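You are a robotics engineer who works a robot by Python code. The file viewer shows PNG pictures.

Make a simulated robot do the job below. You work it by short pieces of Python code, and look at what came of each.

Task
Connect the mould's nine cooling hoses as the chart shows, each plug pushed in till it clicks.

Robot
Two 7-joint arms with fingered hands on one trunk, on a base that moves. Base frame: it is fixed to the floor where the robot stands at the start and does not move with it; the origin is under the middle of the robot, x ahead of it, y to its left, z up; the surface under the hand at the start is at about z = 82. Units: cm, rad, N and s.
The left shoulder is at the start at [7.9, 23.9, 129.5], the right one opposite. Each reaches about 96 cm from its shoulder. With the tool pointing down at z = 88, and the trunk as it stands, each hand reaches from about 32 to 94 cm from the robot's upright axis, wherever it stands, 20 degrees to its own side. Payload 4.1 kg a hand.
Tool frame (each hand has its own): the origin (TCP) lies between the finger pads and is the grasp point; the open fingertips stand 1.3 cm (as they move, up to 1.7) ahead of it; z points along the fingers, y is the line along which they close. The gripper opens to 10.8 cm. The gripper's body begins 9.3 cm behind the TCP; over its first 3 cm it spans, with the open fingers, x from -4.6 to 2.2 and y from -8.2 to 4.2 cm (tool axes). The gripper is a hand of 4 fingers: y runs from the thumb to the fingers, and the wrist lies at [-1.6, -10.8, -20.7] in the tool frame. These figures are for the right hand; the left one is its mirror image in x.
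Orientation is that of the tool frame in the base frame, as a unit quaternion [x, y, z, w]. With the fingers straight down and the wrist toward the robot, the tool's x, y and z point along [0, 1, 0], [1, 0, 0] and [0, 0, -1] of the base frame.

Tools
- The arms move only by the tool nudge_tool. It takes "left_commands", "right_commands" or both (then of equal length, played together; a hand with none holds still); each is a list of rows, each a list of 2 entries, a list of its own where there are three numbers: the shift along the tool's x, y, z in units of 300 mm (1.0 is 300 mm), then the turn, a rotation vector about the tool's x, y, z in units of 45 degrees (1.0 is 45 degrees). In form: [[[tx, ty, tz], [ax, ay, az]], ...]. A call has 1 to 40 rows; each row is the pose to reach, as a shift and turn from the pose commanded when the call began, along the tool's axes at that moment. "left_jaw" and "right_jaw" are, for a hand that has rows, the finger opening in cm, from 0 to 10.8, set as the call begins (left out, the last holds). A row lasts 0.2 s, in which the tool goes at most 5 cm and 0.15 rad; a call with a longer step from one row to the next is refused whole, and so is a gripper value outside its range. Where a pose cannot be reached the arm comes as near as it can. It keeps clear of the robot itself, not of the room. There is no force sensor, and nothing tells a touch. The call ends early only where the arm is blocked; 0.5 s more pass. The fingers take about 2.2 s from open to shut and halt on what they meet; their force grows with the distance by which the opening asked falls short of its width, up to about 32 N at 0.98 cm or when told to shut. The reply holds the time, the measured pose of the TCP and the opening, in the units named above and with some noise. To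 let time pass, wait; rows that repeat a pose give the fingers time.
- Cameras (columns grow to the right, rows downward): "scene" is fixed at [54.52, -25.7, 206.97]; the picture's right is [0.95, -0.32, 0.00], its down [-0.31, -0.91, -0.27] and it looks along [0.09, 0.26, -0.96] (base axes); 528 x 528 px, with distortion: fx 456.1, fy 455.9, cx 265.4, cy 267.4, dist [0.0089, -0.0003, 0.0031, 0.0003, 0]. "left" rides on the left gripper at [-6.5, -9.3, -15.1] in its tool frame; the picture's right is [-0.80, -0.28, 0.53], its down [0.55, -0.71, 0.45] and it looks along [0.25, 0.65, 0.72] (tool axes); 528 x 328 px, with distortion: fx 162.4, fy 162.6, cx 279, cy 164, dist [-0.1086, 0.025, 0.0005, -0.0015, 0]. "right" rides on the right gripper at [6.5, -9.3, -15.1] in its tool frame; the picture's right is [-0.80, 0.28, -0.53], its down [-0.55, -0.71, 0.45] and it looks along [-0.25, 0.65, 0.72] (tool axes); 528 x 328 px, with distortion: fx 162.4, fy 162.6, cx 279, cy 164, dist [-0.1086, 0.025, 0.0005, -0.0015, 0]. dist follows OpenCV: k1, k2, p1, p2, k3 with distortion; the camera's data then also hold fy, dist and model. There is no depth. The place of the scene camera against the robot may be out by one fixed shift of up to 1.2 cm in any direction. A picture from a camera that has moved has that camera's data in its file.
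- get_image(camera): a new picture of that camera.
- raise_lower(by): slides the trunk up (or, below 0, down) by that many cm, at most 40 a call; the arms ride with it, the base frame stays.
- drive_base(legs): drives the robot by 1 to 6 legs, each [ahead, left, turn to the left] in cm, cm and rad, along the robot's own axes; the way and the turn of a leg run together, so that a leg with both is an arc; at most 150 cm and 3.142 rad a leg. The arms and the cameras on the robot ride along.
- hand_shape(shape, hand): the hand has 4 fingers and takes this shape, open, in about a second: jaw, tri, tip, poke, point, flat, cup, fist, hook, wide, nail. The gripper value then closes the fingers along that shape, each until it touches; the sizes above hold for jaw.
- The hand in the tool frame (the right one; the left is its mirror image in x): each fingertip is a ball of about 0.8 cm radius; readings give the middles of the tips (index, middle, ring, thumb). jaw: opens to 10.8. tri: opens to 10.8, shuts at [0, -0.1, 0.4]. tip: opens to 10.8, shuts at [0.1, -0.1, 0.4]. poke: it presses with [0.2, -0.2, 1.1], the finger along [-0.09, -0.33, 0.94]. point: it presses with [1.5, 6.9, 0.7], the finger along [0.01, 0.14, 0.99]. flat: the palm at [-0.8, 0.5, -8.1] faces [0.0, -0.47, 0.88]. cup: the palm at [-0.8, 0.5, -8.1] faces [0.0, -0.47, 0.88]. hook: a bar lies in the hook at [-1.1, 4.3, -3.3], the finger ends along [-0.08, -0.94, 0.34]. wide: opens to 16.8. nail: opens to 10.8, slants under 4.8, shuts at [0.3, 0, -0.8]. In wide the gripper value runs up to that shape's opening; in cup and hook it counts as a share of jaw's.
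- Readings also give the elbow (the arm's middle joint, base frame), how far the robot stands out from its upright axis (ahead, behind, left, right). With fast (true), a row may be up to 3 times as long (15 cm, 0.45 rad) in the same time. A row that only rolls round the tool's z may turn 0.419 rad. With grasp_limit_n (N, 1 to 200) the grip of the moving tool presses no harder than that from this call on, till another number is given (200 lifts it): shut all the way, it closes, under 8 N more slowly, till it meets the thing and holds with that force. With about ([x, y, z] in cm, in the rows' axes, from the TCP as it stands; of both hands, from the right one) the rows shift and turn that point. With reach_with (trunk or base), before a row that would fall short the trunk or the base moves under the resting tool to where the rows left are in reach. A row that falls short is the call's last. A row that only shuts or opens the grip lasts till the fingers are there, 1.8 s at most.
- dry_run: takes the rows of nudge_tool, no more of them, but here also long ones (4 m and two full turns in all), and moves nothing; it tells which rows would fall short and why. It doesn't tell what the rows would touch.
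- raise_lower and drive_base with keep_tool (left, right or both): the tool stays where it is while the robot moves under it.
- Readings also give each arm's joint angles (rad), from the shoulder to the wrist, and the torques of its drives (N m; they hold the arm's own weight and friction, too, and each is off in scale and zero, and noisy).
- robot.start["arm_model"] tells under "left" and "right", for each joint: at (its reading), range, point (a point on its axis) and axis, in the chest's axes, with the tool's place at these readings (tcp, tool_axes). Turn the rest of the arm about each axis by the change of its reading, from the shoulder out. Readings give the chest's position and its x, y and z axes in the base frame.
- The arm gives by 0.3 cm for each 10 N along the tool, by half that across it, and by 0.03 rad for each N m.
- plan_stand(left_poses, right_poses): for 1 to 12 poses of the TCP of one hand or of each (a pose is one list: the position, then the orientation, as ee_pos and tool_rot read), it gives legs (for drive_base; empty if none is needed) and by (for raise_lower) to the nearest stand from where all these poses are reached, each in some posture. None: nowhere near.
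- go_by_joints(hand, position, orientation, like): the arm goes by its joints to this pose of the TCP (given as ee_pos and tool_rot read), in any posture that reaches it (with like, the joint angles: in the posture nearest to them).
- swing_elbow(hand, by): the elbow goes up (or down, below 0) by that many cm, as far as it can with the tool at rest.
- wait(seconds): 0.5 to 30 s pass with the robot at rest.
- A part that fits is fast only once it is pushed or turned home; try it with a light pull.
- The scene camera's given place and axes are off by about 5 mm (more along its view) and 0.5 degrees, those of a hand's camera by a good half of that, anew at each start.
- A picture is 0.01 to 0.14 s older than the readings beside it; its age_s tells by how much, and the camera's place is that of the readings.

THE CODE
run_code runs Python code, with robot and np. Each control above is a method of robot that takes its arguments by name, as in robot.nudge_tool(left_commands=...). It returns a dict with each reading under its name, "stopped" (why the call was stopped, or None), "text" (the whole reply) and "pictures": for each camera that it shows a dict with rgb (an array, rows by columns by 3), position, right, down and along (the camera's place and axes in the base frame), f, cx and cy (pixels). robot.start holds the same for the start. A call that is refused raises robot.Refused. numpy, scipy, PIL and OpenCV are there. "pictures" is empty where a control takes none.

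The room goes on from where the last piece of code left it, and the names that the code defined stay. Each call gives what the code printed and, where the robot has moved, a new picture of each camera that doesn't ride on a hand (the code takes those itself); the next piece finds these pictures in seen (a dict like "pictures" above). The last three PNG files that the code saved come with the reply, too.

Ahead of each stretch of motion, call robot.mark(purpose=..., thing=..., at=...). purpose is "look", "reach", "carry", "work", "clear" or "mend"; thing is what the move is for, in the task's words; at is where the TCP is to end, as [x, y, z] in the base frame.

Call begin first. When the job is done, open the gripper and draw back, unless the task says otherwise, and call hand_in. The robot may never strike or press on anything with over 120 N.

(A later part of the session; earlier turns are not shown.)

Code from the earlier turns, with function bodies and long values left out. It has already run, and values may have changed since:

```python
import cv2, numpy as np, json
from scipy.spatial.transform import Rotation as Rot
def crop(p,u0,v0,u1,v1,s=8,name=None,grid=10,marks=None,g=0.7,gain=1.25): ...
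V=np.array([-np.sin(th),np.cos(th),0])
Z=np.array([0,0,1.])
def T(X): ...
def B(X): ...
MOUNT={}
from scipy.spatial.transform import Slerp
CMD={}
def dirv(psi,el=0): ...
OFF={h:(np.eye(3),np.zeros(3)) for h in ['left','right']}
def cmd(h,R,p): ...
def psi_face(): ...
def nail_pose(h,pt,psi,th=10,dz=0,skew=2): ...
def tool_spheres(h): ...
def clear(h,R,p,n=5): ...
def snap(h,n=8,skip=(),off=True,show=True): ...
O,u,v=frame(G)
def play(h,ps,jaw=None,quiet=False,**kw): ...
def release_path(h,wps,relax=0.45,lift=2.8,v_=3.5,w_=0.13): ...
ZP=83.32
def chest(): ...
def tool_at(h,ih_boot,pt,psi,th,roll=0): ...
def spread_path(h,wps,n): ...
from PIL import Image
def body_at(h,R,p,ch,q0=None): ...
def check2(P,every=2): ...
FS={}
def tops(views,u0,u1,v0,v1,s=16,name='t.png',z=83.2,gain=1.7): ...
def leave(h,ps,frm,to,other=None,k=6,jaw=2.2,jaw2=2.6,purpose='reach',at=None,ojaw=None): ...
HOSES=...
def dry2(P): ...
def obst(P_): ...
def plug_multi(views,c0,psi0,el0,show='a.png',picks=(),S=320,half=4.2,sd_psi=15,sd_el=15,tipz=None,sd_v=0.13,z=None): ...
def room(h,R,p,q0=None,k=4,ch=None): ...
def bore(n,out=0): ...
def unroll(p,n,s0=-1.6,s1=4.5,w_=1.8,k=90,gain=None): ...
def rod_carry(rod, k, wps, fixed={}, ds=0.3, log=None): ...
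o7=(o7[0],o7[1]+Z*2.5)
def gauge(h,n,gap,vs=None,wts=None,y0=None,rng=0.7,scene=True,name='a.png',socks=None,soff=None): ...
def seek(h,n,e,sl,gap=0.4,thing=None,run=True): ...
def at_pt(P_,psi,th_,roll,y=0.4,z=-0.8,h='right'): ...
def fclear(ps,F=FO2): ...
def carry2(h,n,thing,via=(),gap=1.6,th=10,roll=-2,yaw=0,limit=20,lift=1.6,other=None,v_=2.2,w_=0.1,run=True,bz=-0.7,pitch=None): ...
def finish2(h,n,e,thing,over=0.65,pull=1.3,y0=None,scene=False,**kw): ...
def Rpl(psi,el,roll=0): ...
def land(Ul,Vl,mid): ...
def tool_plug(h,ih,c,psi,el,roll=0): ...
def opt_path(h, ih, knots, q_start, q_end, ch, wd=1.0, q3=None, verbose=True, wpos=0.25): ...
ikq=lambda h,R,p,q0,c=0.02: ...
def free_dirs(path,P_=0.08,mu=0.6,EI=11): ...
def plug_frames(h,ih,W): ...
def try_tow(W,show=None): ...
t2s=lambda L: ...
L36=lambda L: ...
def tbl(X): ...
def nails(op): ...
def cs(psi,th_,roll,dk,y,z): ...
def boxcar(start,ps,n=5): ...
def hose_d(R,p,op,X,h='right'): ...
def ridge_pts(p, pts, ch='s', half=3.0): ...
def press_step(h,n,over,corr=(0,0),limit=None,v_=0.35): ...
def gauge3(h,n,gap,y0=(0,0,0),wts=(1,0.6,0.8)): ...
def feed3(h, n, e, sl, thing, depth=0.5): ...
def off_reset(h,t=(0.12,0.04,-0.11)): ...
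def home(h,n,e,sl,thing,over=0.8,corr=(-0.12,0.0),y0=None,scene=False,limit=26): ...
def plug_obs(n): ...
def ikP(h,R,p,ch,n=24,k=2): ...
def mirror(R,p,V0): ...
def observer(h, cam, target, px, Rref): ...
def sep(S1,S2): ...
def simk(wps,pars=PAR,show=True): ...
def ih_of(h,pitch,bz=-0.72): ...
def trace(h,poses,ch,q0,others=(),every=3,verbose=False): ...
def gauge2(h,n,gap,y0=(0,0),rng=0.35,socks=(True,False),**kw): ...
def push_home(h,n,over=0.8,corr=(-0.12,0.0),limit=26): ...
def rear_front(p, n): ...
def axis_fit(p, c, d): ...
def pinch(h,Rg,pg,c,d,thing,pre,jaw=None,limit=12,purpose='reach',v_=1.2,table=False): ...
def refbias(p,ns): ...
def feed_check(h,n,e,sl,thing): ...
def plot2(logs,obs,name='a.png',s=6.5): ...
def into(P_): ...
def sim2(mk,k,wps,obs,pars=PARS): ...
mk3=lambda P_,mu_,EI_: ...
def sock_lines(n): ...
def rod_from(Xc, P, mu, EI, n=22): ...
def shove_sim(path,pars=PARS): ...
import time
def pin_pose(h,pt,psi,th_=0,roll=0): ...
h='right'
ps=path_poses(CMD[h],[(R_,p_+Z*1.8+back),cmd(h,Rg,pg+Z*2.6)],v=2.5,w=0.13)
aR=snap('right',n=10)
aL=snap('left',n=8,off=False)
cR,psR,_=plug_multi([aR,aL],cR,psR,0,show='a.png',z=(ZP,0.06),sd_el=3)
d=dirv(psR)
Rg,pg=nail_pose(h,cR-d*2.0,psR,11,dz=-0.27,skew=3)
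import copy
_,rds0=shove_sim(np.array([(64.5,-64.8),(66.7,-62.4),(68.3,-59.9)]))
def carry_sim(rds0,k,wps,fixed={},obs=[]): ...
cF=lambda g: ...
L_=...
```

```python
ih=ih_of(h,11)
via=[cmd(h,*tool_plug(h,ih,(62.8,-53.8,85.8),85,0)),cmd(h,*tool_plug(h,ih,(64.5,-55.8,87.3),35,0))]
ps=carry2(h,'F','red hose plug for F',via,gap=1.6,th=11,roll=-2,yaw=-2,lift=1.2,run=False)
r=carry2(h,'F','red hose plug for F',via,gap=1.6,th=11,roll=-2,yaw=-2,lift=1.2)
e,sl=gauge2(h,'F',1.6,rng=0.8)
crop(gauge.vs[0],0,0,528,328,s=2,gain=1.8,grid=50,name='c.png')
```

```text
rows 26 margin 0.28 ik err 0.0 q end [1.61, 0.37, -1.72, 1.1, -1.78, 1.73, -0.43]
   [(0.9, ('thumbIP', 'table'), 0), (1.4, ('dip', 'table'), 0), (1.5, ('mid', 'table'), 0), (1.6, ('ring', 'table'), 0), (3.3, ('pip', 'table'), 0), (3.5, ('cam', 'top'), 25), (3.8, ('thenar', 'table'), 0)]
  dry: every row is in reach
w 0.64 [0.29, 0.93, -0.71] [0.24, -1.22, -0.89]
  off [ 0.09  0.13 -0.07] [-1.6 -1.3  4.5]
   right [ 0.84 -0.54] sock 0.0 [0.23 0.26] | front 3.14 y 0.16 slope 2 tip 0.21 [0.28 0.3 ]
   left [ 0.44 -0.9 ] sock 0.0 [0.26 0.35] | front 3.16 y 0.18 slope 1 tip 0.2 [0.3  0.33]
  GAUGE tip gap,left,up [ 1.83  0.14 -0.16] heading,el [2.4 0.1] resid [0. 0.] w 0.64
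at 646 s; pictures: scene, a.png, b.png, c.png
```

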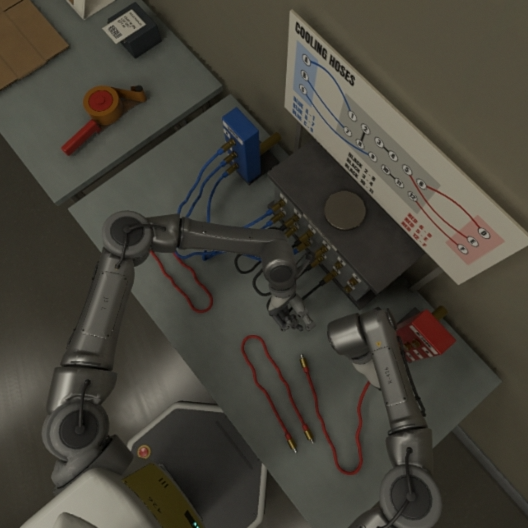

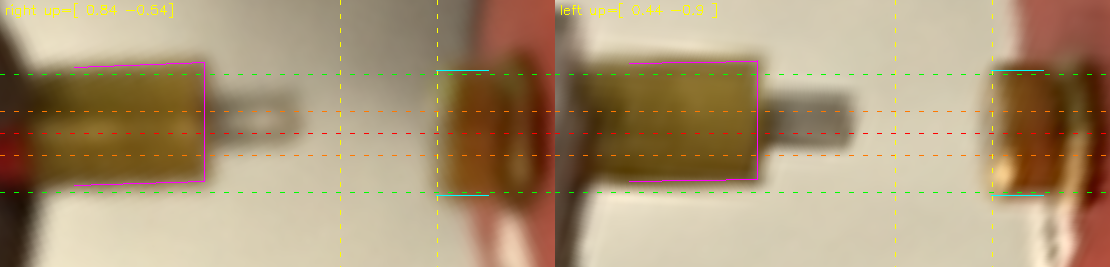

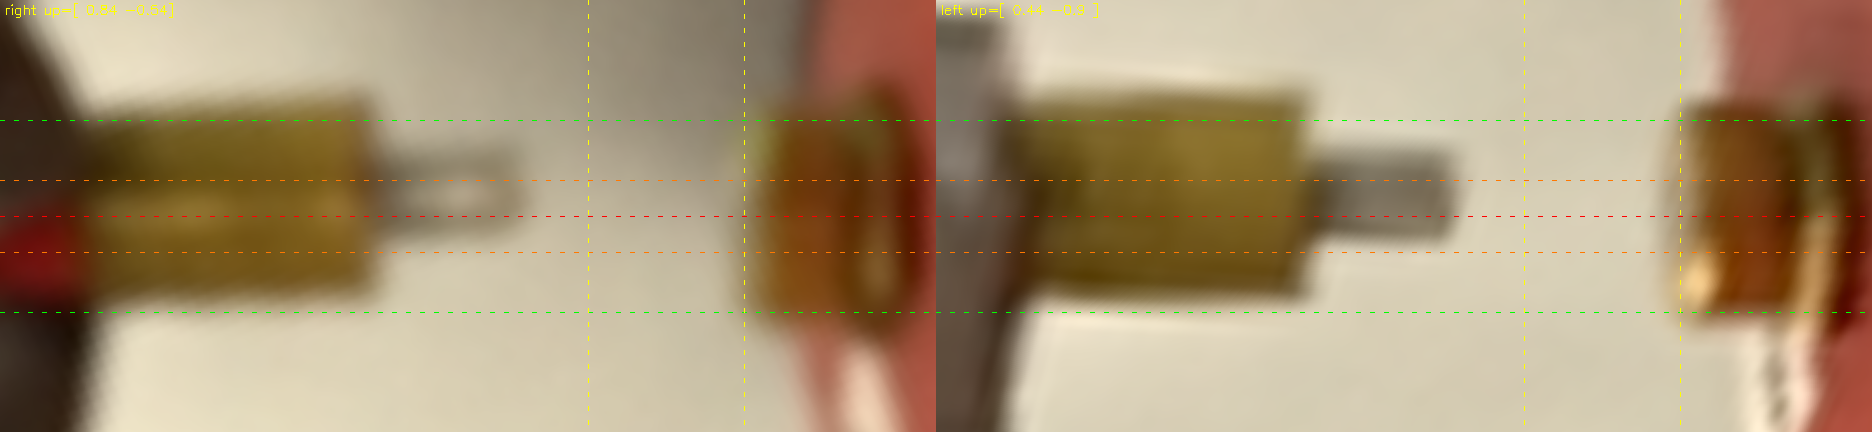

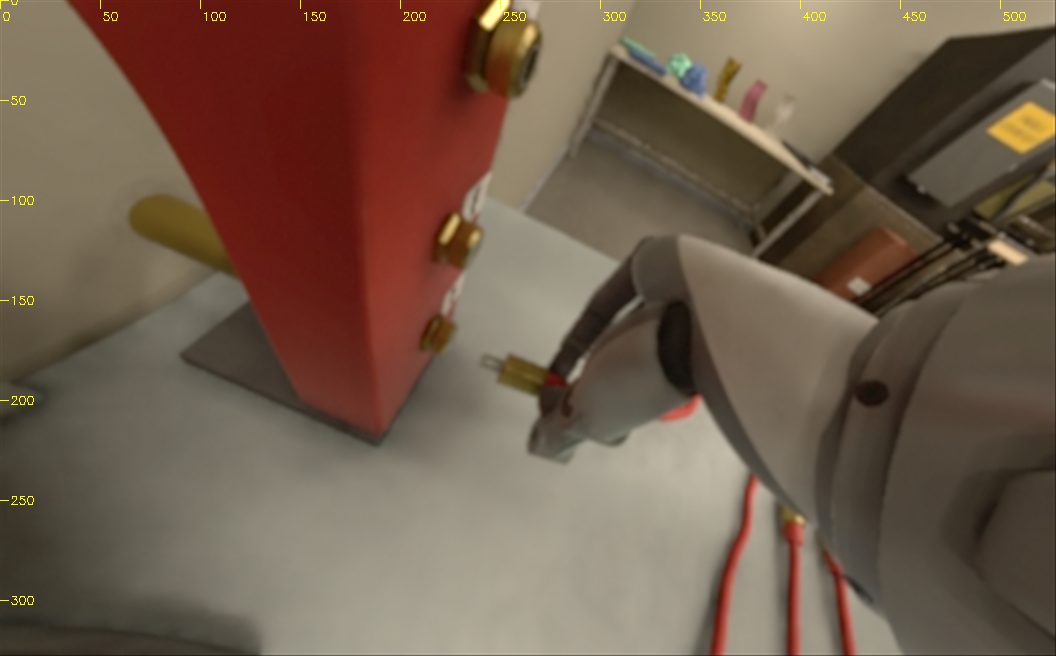

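```python
e=np.array([1.83,0.17,-0.11]);sl=np.array([3.8,1.8])
r=seek(h,'F',e,sl,gap=0.4,thing='red hose plug for F')
e,sl=gauge2(h,'F',0.4,socks=(True,True))
```

```text
seat clear [(2.27, 'wrist', 'sE'), (2.53, 'cam', 'top'), (2.62, 'mcp', 'sE')] (0.24, [(1.3, ('w6', 'return')), (2.3, ('wrist', 'sE'))])
  off [ 0.06 -0.01  0.02] [-3.4  4.3  3.2]
   right [ 0.85 -0.53] sock 0.0 [0.3  0.31] | front 1.74 y -0.13 slope 1 tip -0.11 [0.3  0.31]
   left [ 0.44 -0.9 ] sock 0.0 [0.27 0.37] | front 1.68 y -0.17 slope 0 tip -0.17 [0.32 0.37]
  GAUGE tip gap,left,up [ 0.44 -0.01  0.18] heading,el [1.7 0.8] resid [0. 0.] w 0.64
at 647 s; pictures: scene, a.png, b.png
```

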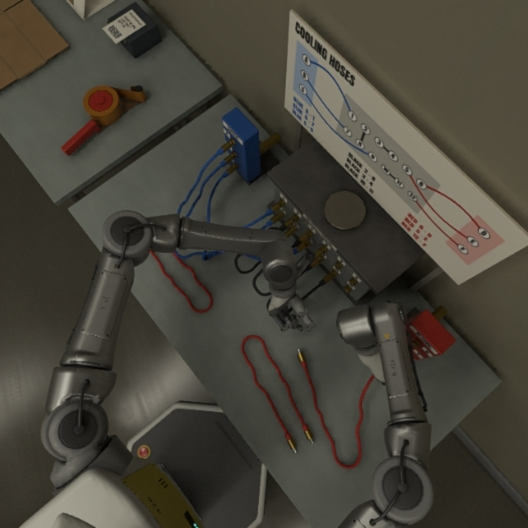

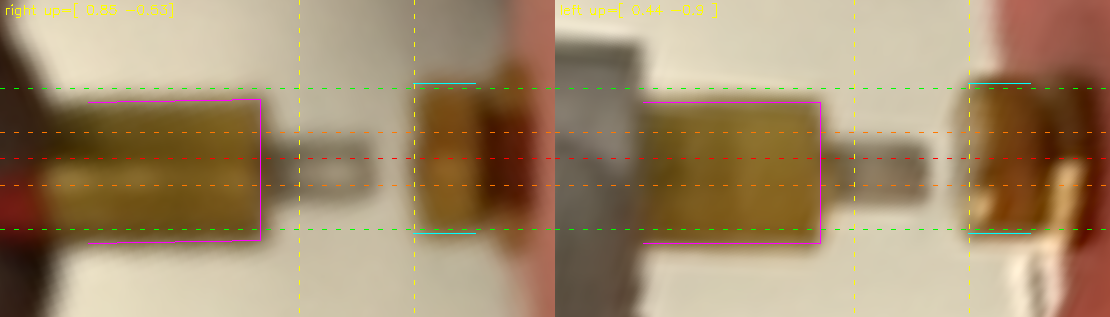

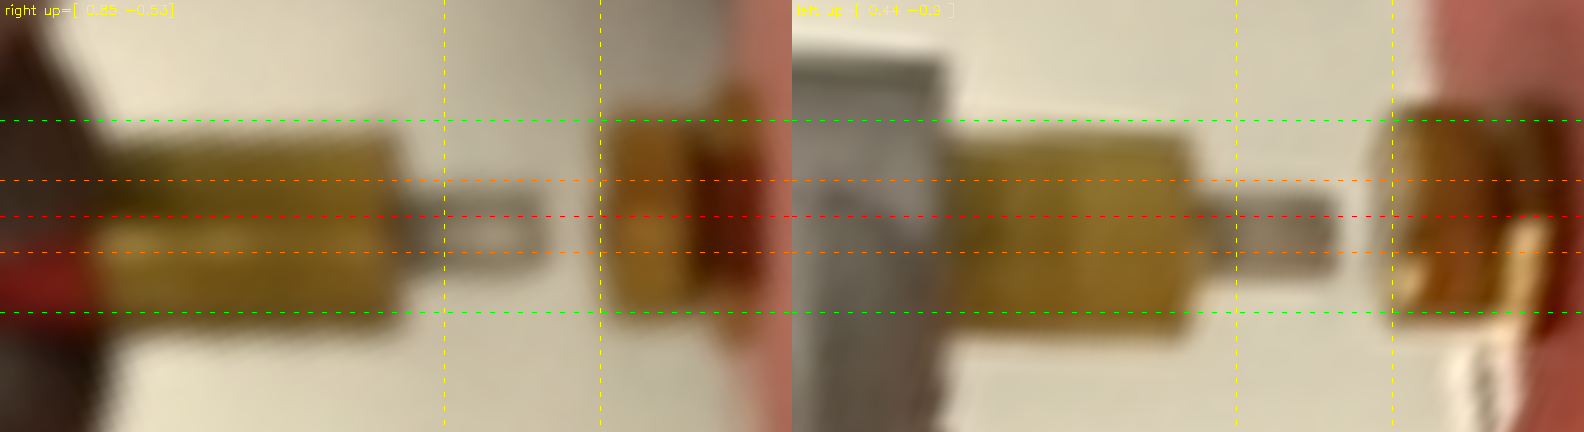

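```python
ok=feed_check(h,'F',[0.44,-0.05,0.17],[1.5,0.5],'red hose plug into F')
if ok: ok=push_home(h,'F',over=0.78,corr=(-0.1,0.0),limit=27)
print(ok,rear_front(FS['seat'],'F') if 'seat' in FS else None)
```

```text
feed F [ 4.5  1.2 -0.6] lag [-0.1   0.15 -0.  ] w 0.64
front 0.95 y 0.03 slope -1.0
over 0.78 F [23.5  1.8  0.5] lag [-0.92  0.24  0.  ] turn [-0.1  0.2  0.1] w 0.64 [0.28, 1.08, -0.69] [0.24, -1.22, -0.89]
short of seat 0.14
pull F [-8.7  0.9  0.5] lag [0.3  0.04 0.04] gave 0.18 w 0.58
LATCHED
[0.4, 0.99, -0.68] [0.24, -1.22, -0.89]
True [ 2.42  0.23 -0.07]
at 651 s; pictures: scene, a.png
```

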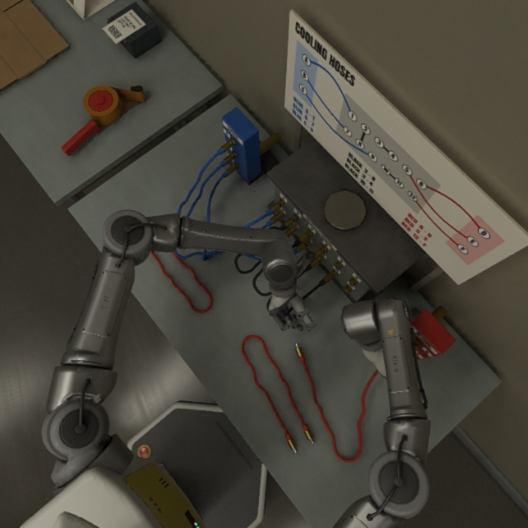

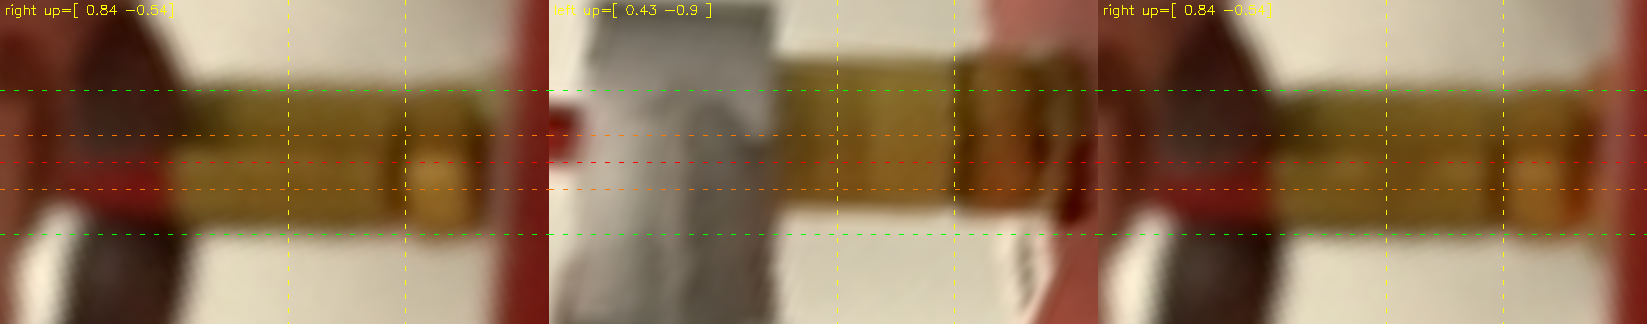

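```python
sc=snap('scene',n=12);aL=snap('left',n=10);aR=snap('right',n=8,off=False)
tops([sc],32,80,-78,-22,s=18,name='a.png')
Image.fromarray(np.vstack([crop(aL,0,0,528,328,s=2,gain=1.8,grid=50),crop(aR,0,0,528,328,s=2,gain=1.8,grid=50)])).save('b.png')
```

```text
left edges 11 1 mad 0.05 corr [ 0.    0.06 -0.  ] [-0.2 -0.3  1.3] bias [0.23 0.12]
  off [0.11 0.08 0.01] [-2.3 -2.  -0.6]
  right edges 0 15 mad 0.07 corr [-0.13 -0.06 -0.02] [-0.3  0.7 -8. ] bias [ 0.   -0.82]
at 651 s; pictures: a.png, b.png
```

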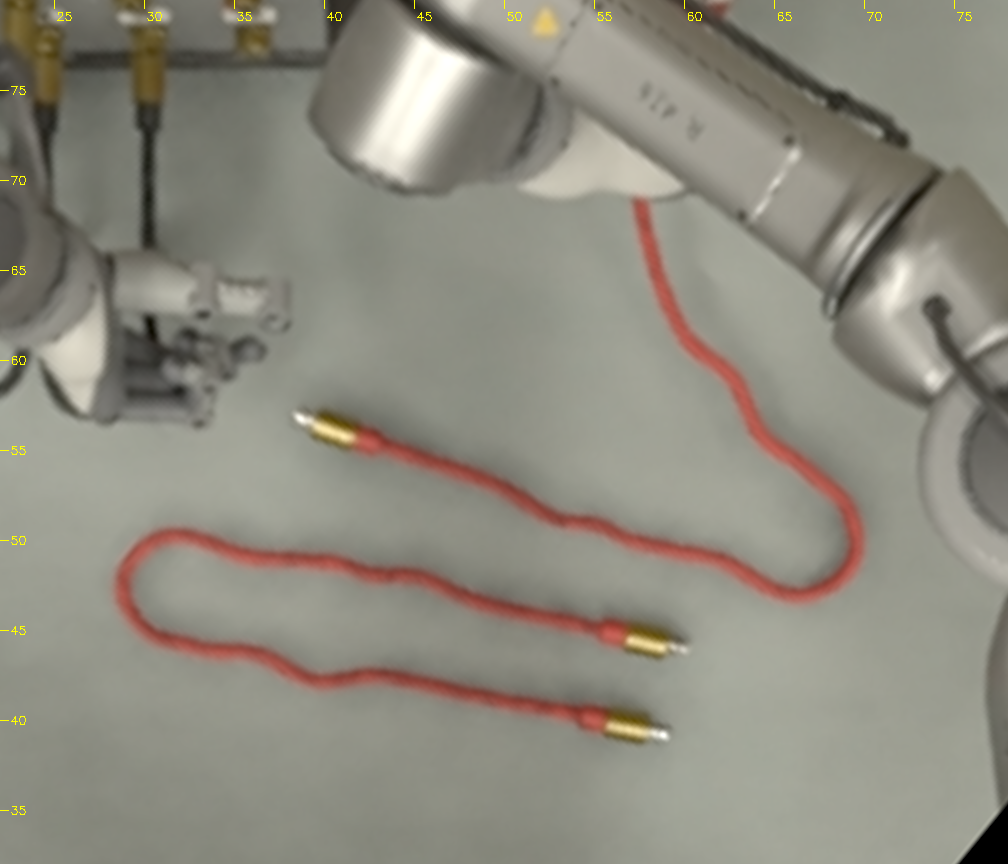

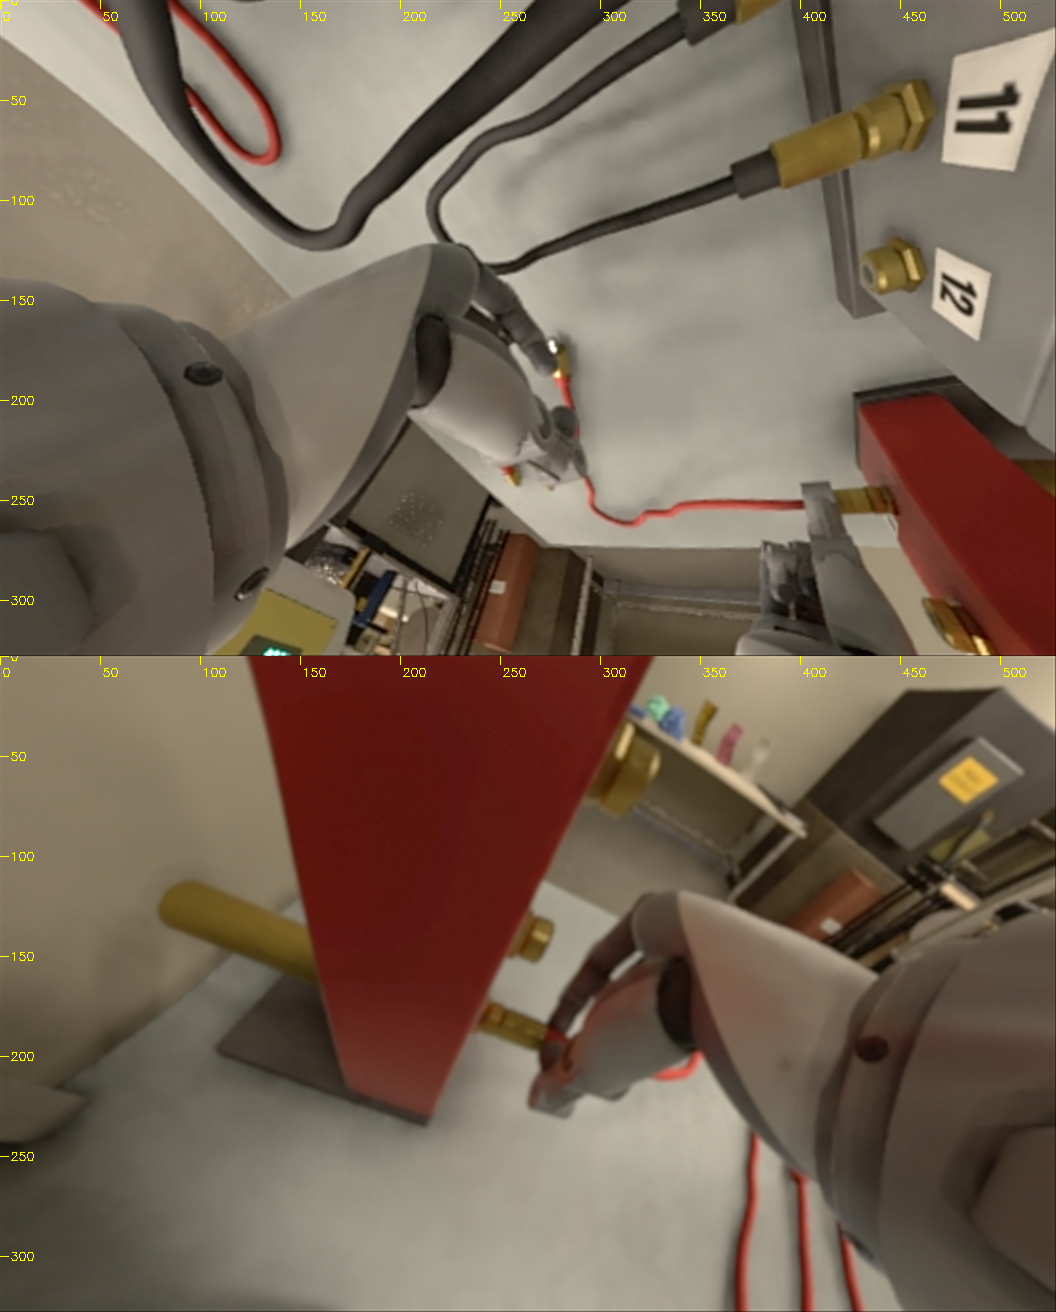

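```python
cL,psL,_=plug_multi([sc],B((56.15,-40.5,ZP)),72,0,show='a.png',z=(ZP,0.05),sd_el=2)
def pix2T(P_,s=18,u1=80,v1=-22,z=82.9): return np.array([(u1-y/s,v1-x/s,z) for x,y in P_])
R2X=pix2T([(612,633),(540,617),(470,598),(420,576),(370,573),(320,563),(250,557),(185,537),(140,550),(123,590),(145,632),(200,650),(260,657),(320,682),(390,677),(470,693),(540,708),(593,718)])
R3X2=pix2T([(372,441),(430,460),(500,486),(560,520),(600,524),(650,544),(720,562),(790,596),(840,578),(855,530),(820,478),(760,430),(730,378),(680,325),(650,250),(640,200)])
R3X2[-6:,2]=[83.5,84.5,85.5,86.5,87.6,88.2]
HOSES['r3']=np.r_[R3X2[-7:]]
def find_obs(h,n,work,grid,Rrefs,tgt=None,k=8,minclear=2.5,q0=None,ch=None):
    # work: list of (R,p) of the working hand; returns the best observer poses of hand h
    oh='left' if h=='right' else 'right';ch=ch or chest();tgt=bore(n,1.2) if tgt is None else tgt
    SW=[body_at(oh,R_,p_,ch) for R_,p_ in work];own=work[-1][1]+work[-1][0]@MOUNT[oh][1]
    def wv(c): w=np.cross(u,tgt-c);w/=np.linalg.norm(w);return np.array([w@v,w[2]])
    TS=tool_spheres(h)+[('tip',np.array([0,2,-0.8]),0.8),('tip',np.array([0,-2,-0.8]),0.8)];out=[]
    Wc=np.array([a[1] for S in SW for a in S]);Wr=np.array([a[2] for S in SW for a in S]);Lc=np.array([a[1] for a in SW[-1]]);Lr=np.array([a[2] for a in SW[-1]])
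    for c in grid:
        c=B(c);dl=np.linalg.norm(tgt-c);dv=(tgt-c)/dl;t=np.clip((Lc-c)@dv,0,dl)
        if (np.linalg.norm(c+t[:,None]*dv-Lc,axis=1)-Lr).min()<0.3: continue
        A=np.array([wv(own)/(np.linalg.norm(tgt-own)/18),wv(c)/(dl/18)]);err=np.sqrt(np.trace(np.linalg.inv(A.T@A)))
        best=None
        for Rref,px in Rrefs:
            R_,p_=observer(h,c,tgt,px,Rref);Pc=np.array([p_+R_@a[1] for a in TS]);rr=np.array([a[2] for a in TS])
            s1=(np.linalg.norm(Pc[:,None]-Wc[None],axis=2)-rr[:,None]-Wr[None]).min()
            if s1<minclear+0.5: continue
            s2=min(min(obst(x).values())-r_ for x,r_ in zip(Pc,rr))
            if s2<minclear: continue
            ang=Rot.from_matrix(R_@CMD[h][0].T).magnitude()
            if best is None or ang<best[0]: best=(ang,R_,p_,s1,s2,px)
        if best: out.append((err,T(c),best))
    out.sort(key=lambda a:a[0]+0.25*a[2][0]);res=[]
    for err,c,(ang,R_,p_,s1,s2,px) in out:
        m,rm=room(h,R_,p_,q0=q0,k=1,ch=ch);s3=min(sep(body_at(h,R_,p_,ch,q0),S) for S in SW)
        if m<0.2 or s3<minclear or rm[0][0]<minclear: continue
        print(len(res),'err',round(err,2),'cam',c.round(1),'tcp',T(p_).round(1),'turn',round(np.degrees(ang)),'px',px,'sep',s3,'obst',round(s2,1),'margin',m);res.append((R_,p_))
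        if len(res)>=k: break
    return res
work=[tool_at('left',np.array([-0.15,0,-0.7]),T(bore(12,g+4.4)),psi_face(),11,2) for g in (-1.3,1.6,0.4)]
Rm=mirror(*o7,-30)[0]
refs=[(Rot.from_rotvec(V*a+Z*b_).as_matrix()@Rm,px) for a in (-0.4,0,0.4) for b_ in (0,) for px in ((108,250),(108,180),(108,110),(170,250),(170,180),(170,110),(230,110))]
t0=time.time();grid=[(a,b_,c) for a in (66,69,72) for b_ in (-64,-67,-70,-74,-78) for c in (93,96,99,102,106)]
OB=find_obs('right',12,work,grid,refs);print(time.time()-t0)
```

```text
plug [ 56.06 -40.54  83.32  68.9   -0.09  -0.1 ] [22] boot [ 55.36 -42.35  83.32] tip z 83.32 offs [-0.  0.]
0 err 2.45 cam [ 69. -64.  93.] tcp [ 57.6 -49.3  89.3] turn 98 px (108, 250) sep 9.4 obst 2.7 margin 0.72
1 err 2.43 cam [ 72. -64.  93.] tcp [ 62.8 -47.4  93.8] turn 114 px (170, 180) sep 5.0 obst 4.0 margin 0.79
2 err 2.5 cam [ 66. -64.  93.] tcp [ 55.8 -48.   91.9] turn 110 px (108, 180) sep 8.6 obst 3.2 margin 0.9
3 err 2.65 cam [ 66. -67.  93.] tcp [ 55.8 -51.4  89.2] turn 99 px (108, 250) sep 11.7 obst 2.5 margin 0.83
4 err 2.61 cam [ 69. -67.  93.] tcp [ 57.1 -52.2  92.9] turn 112 px (108, 180) sep 9.0 obst 2.7 margin 0.69
5 err 2.72 cam [ 72. -64.  96.] tcp [ 59.  -50.9  91.4] turn 92 px (108, 250) sep 8.1 obst 2.5 margin 0.55
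6 err 2.59 cam [ 72. -67.  93.] tcp [ 58.3 -54.5  96.9] turn 128 px (108, 110) sep 7.4 obst 2.8 margin 0.44
7 err 2.75 cam [ 69. -64.  96.] tcp [ 57.5 -49.7  90.9] turn 92 px (108, 250) sep 8.3 obst 4.1 margin 0.7
43.999656677246094
at 651 s; pictures: a.png
```

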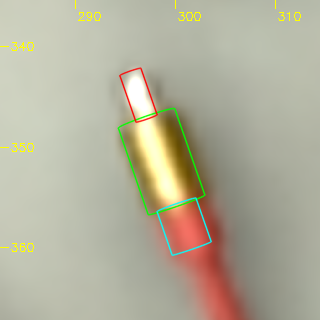

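```python
d=dirv(psL);RgL,pgL=nail_pose('left',cL-d*2.0,psL,11,dz=-0.27,skew=3)
ihL=ih_of('left',11)
viaL=[tool_plug('left',ihL,(61.5,-37.8,87),35,0)]
HOSES['r3b']=np.array([(70,-56.7,88.4),(64,-57.5,87.8),(57,-58,86),(50,-55,84),(46,-48,83),(50,-41,84.5),(57,-38,87),(64,-36.6,89)])
work2=[(RgL,pgL+Z*2.6),(RgL,pgL)]+viaL+work
refs=[(Rot.from_rotvec(V*a).as_matrix()@Rm,px) for a in (-0.4,0,0.4) for px in ((108,250),(108,180),(170,250),(170,180))]
t0=time.time();grid=[(a,b_,c) for a in (68,71) for b_ in (-67,-70,-73) for c in (95,98,101)]
OB=find_obs('right',12,work2,grid,refs,minclear=3.2);print(time.time()-t0)
```

```text
0 err 3.08 cam [ 71. -73.  95.] tcp [ 58.  -59.2  94.9] turn 111 px (108, 180) sep 5.8 obst 4.2 margin 0.5
1 err 3.1 cam [ 68. -73.  95.] tcp [ 56.1 -58.2  94.4] turn 110 px (108, 180) sep 6.1 obst 3.5 margin 0.65
2 err 3.22 cam [ 71. -70.  98.] tcp [ 58.2 -56.8  93.1] turn 91 px (108, 250) sep 4.0 obst 3.9 margin 0.53
3 err 3.25 cam [ 68. -70.  98.] tcp [ 56.5 -55.9  92.7] turn 92 px (108, 250) sep 4.0 obst 3.8 margin 0.66
4 err 3.36 cam [ 71. -73.  98.] tcp [ 58.1 -59.8  93.4] turn 92 px (108, 250) sep 6.1 obst 4.5 margin 0.5
5 err 3.39 cam [ 68. -73.  98.] tcp [ 56.3 -58.9  93.1] turn 93 px (108, 250) sep 6.3 obst 4.7 margin 0.63
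6 err 3.62 cam [ 71. -70. 101.] tcp [ 58.2 -58.   93.8] turn 93 px (108, 180) sep 4.4 obst 3.3 margin 0.63
7 err 3.65 cam [ 68. -70. 101.] tcp [ 56.4 -57.1  93.3] turn 92 px (108, 180) sep 5.0 obst 3.5 margin 0.77
5.691908121109009
at 651 s; pictures: none, as the robot has not moved
```

```python
HOSES.pop('r3b');Ro,po=OB[4];h='right';R_,p_=CMD[h]
def part(Ra,Rb,k): return Slerp([0,1],Rot.from_matrix([Ra,Rb]))([k]).as_matrix()[0]
psR_=release_path(h,[(part(R_,Ro,0.25),B((63,-57.5,94))),cmd(h,Ro,po)])
n=len(psR_)-6
psL_=spread_path('left',[(part(CMD['left'][0],RgL,0.5),B((55,-38.5,90))),cmd('left',RgL,pgL+Z*2.6)],n)
print(len(psR_),len(psL_))
P={'right':psR_,'left':[CMD['left']]*6+psL_};q=check2(P,every=1);dry2(P)
```

```text
19 15
rows 21 margins {'right': np.float64(0.23), 'left': np.float64(0.33)} ik 0.0 {'right': [1.1, 1.0, -1.3, 1.4, -0.7, 1.4, -0.9], 'left': [1.6, 0.4, -1.9, 1.2, -1.0, 1.7, 0.7]}
  arms (7.6, (20, 'wrist', 'thumbIP')) [(1.4, ('r', 'w6', 'return'), 2), (1.5, ('r', 'ring', 'h_r3'), 2), (1.6, ('r', 'dip', 'pF'), 0), (2.0, ('r', 'mid', 'h_r3'), 0), (2.0, ('r', 'thumbIP', 'pF'), 2), (2.4, ('l', 'wrist', 'h_k1'), 0)]
  dry2: every row is in reach
at 651 s; pictures: scene
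```

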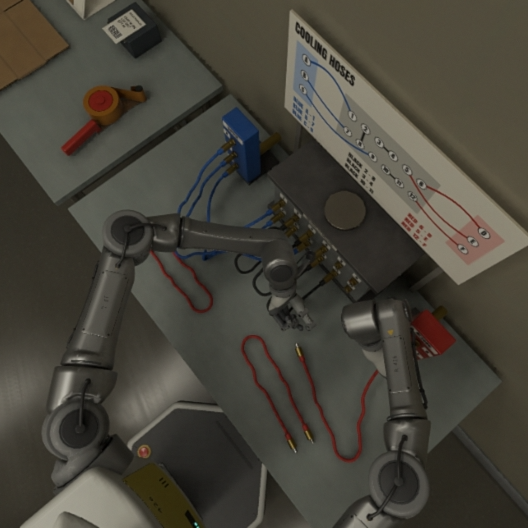

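```python
r=leave('right',psR_,'red hose plug in F','red hose plug for port 12',other=psL_,at=pgL,ojaw=2.6,jaw2=2.4)
aL=snap('left',n=10);aR=snap('right',n=10)
cL,psL,_=plug_multi([aL,aR],cL,psL,0,show='a.png',z=(ZP,0.06),sd_el=3)
Image.fromarray(np.vstack([crop(aL,0,0,528,328,s=2,gain=1.8,grid=50),crop(aR,0,0,528,328,s=2,gain=1.8,grid=50)])).save('b.png')
Image.fromarray(unroll(aR,'F')).save('c.png');print(rear_front(aR,'F'))
```

```text
right t 658.0 T [ 58.08 -59.67  93.41] err [0.13 0.12 0.14] [-0.1   0.14 -0.09] [ 1. -2. -1.] w 2.41 tips [0.15, 2.0, -0.84] [0.0, -2.04, -0.87] 
  q [0.95, 0.92, -1.1, 1.36, -0.83, 1.47, -0.85] tau [19.39, 9.51, 8.92, 1.97, 1.2, 0.07, -0.21] chest z 117.98
left t 658.0 T [ 55.33 -42.31  85.09] err [ 0.15  0.18 -0.23] [0.14 0.04 0.04] [-5. -1. -5.] w 2.58 tips [-0.19, 2.0, -0.87] [-0.02, -2.15, -0.9] 
  q [1.53, 0.43, -1.78, 1.19, -1.1, 1.71, 0.69] tau [24.37, 8.45, 7.47, -1.31, 1.21, 0.79, 0.11] chest z 117.98
  left no edges
  off [ 0.15  0.18 -0.23] [-4.9 -0.7 -4.6]
  right edges 10 0 mad 0.07 corr [0.18 0.16 0.03] [-1.4  0.9 -1.6] bias [0.69 0.  ]
  off [-0.03  0.12  0.36] [ 3.2 -1.3 -0.6]
plug [ 56.04 -40.72  83.27  69.82  -0.17  -0.17] [22, 22] boot [ 55.37 -42.55  83.27] tip z 83.26 offs [ 0.1   0.1  -0.17  0.11]
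[ 2.22  0.   -0.19]
at 658 s; pictures: scene, a.png, b.png, c.png
```

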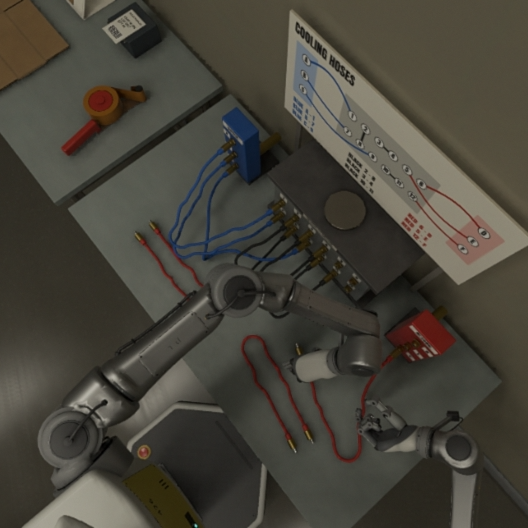

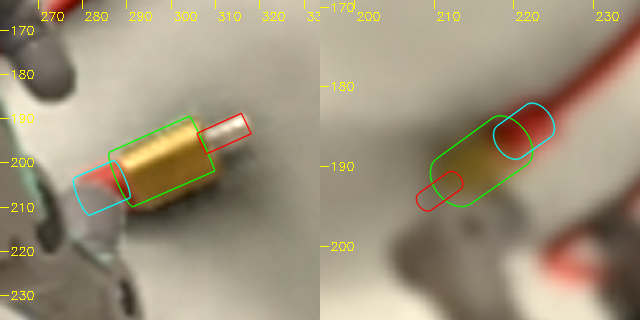

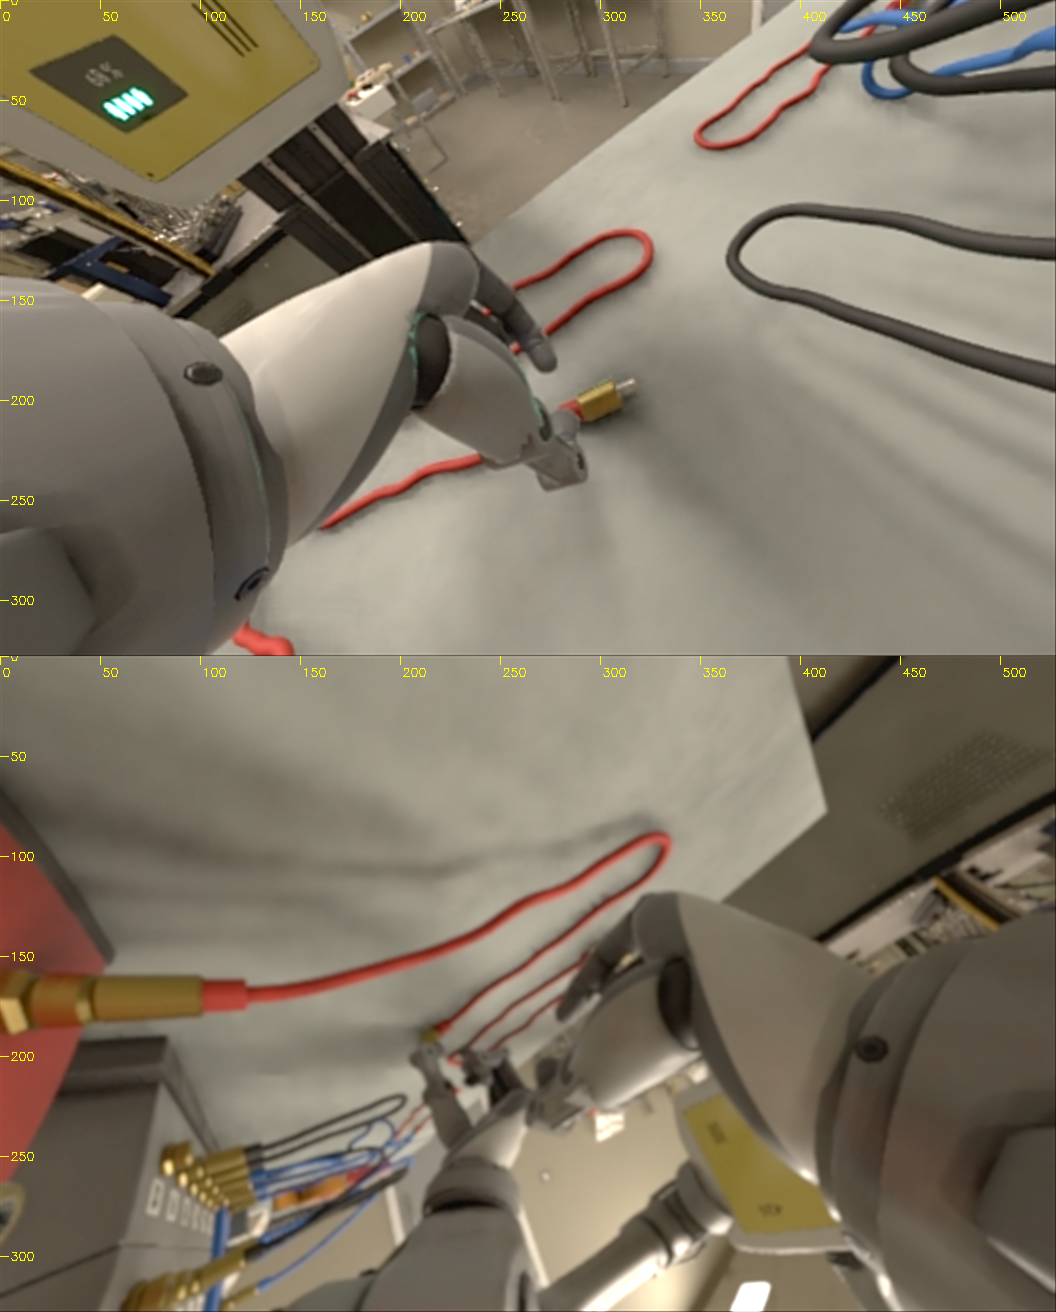

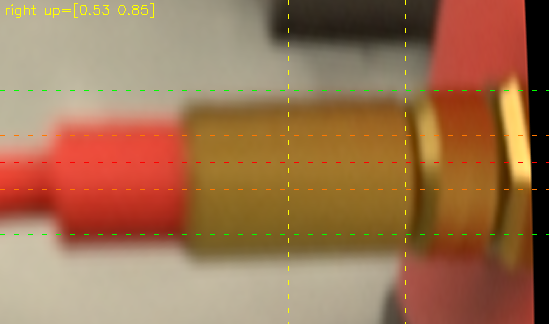

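```python
h='left'
c1,p1_,_=plug_multi([aL],cL,psL,0,show=None,z=(ZP,0.02),sd_el=2,sd_v=0.02)
c=(c1*2+cL)/3;c[2]=ZP;psL=(p1_+psL)/2;d=dirv(psL)
OFF[h]=(OFF[h][0],OFF[h][1]+Z*0.08)
RgL,pgL=nail_pose(h,c-d*2.0,psL,11,dz=-0.27,skew=3)
b=pinch(h,RgL,pgL,c,d,'red hose plug for port 12',pgL+Z*1.0)
```

```text
plug [ 5.618e+01 -4.066e+01  8.332e+01  6.990e+01 -3.000e-01  4.000e-02] [22] boot [ 55.51 -42.49  83.33] tip z 83.31 offs [ 0. -0.]
down F [0.6 0.  0.4] [-0.19, 2.0, -0.87] [-0.02, -2.15, -0.9]
true-aim [-0.18 -0.02 -0.03]
shut w 0.71 [-0.31, 1.14, -0.69] [-0.06, -1.23, -0.9] F [ 0.1  0.  -0.4]
at 661 s; pictures: scene, a.png
```

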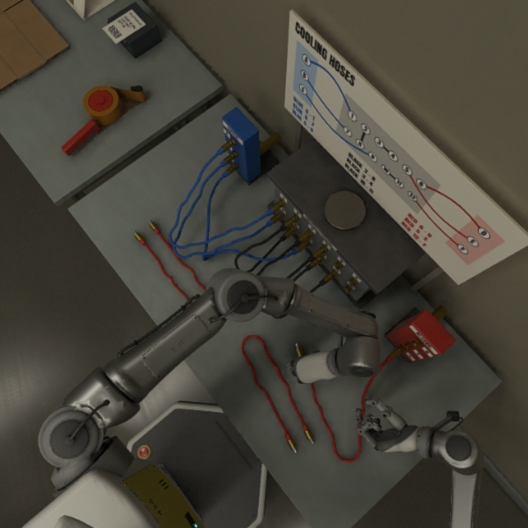

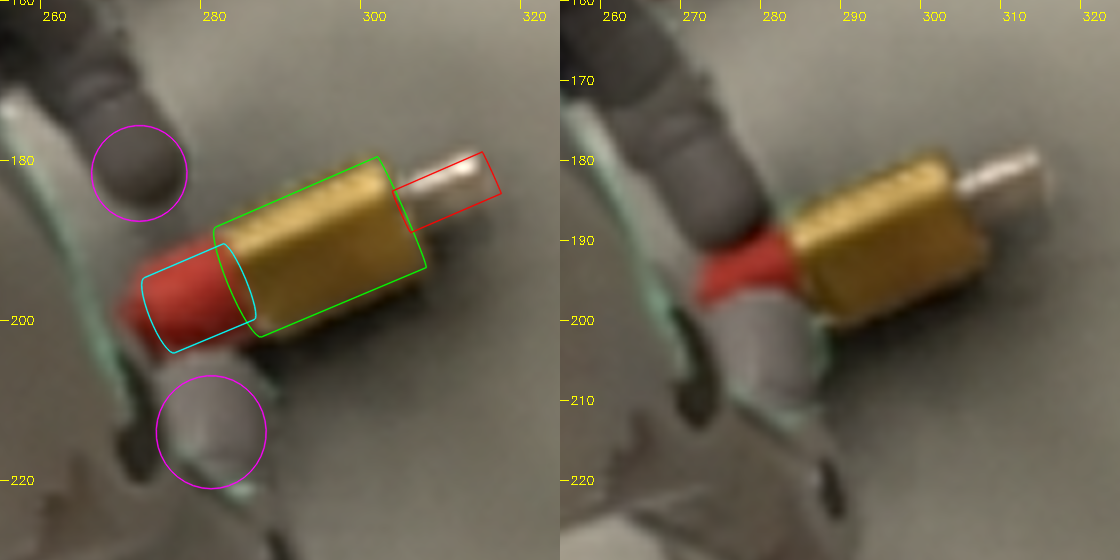

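```python
via=[cmd(h,*tool_plug(h,ihL,(62.0,-38.2,87.2),35,0))]
ps=carry2(h,12,'red hose plug for port 12',via,gap=1.6,th=11,roll=-2,yaw=-1,lift=1.3,run=False)
Rs_,ps_=tool_at(h,np.array([-0.15,0,-0.7]),T(bore(12,4.4-1.5)),psi_face()-1,11,2);print('seat',room(h,Rs_,ps_),clear(h,Rs_,ps_))
```

```text
rows 17 margin 0.29 ik err 0.0 q end [1.76, 0.46, -2.0, 1.24, -1.6, 1.51, -0.45]
   [(1.1, ('thumbIP', 'table'), 0), (1.6, ('dip', 'table'), 0), (1.7, ('mid', 'table'), 0), (1.8, ('ring', 'table'), 0), (2.5, ('mid', 'h_k3'), 16), (2.7, ('dip', 'h_k3'), 16), (3.2, ('pip', 'p11'), 16)]
  dry: every row is in reach
seat (0.47, [(1.1, ('mid', 'p11')), (1.5, ('dip', 'p11')), (2.0, ('pip', 'p11')), (2.1, ('ring', 'h_k3'))]) [(1.12, 'mid', 'p11'), (1.49, 'dip', 'p11'), (2.01, 'pip', 'p11'), (2.15, 'ring', 'h_k3'), (2.48, 'mcp', 's5')]
at 661 s; pictures: scene
```

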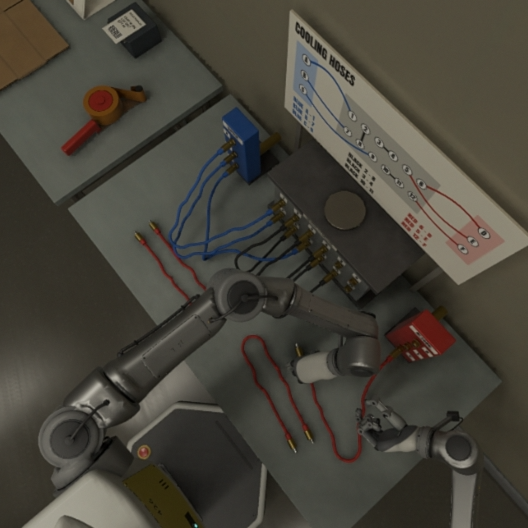

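```python
r=carry2(h,12,'red hose plug for port 12',via,gap=1.6,th=11,roll=-2,yaw=-1,lift=1.3)
e,sl=gauge2(h,12,1.6,rng=0.7)
Image.fromarray(np.vstack([crop(p,0,0,528,328,s=2,gain=1.8,grid=50) for p in gauge.vs])).save('c.png')
```

```text
w 0.47 [-0.31, 1.14, -0.69] [-0.25, -1.19, -0.7]
  off [0.13 0.22 0.01] [-2.2  1.5  3.4]
   left [0.84 0.54] sock 0.02 [0.31 0.3 ] | front 2.74 y -0.1 slope -1 tip -0.12 [0.42 0.36]
   right [0.24 0.97] sock 0.0 [0.02 0.22] | front 2.84 y 0.02 slope 0 tip 0.02 [0.2  0.23]
  GAUGE tip gap,left,up [ 1.46 -0.19  0.07] heading,el [-1.4  0.4] resid [-0. -0.] w 0.47
at 665 s; pictures: scene, a.png, b.png, c.png
```

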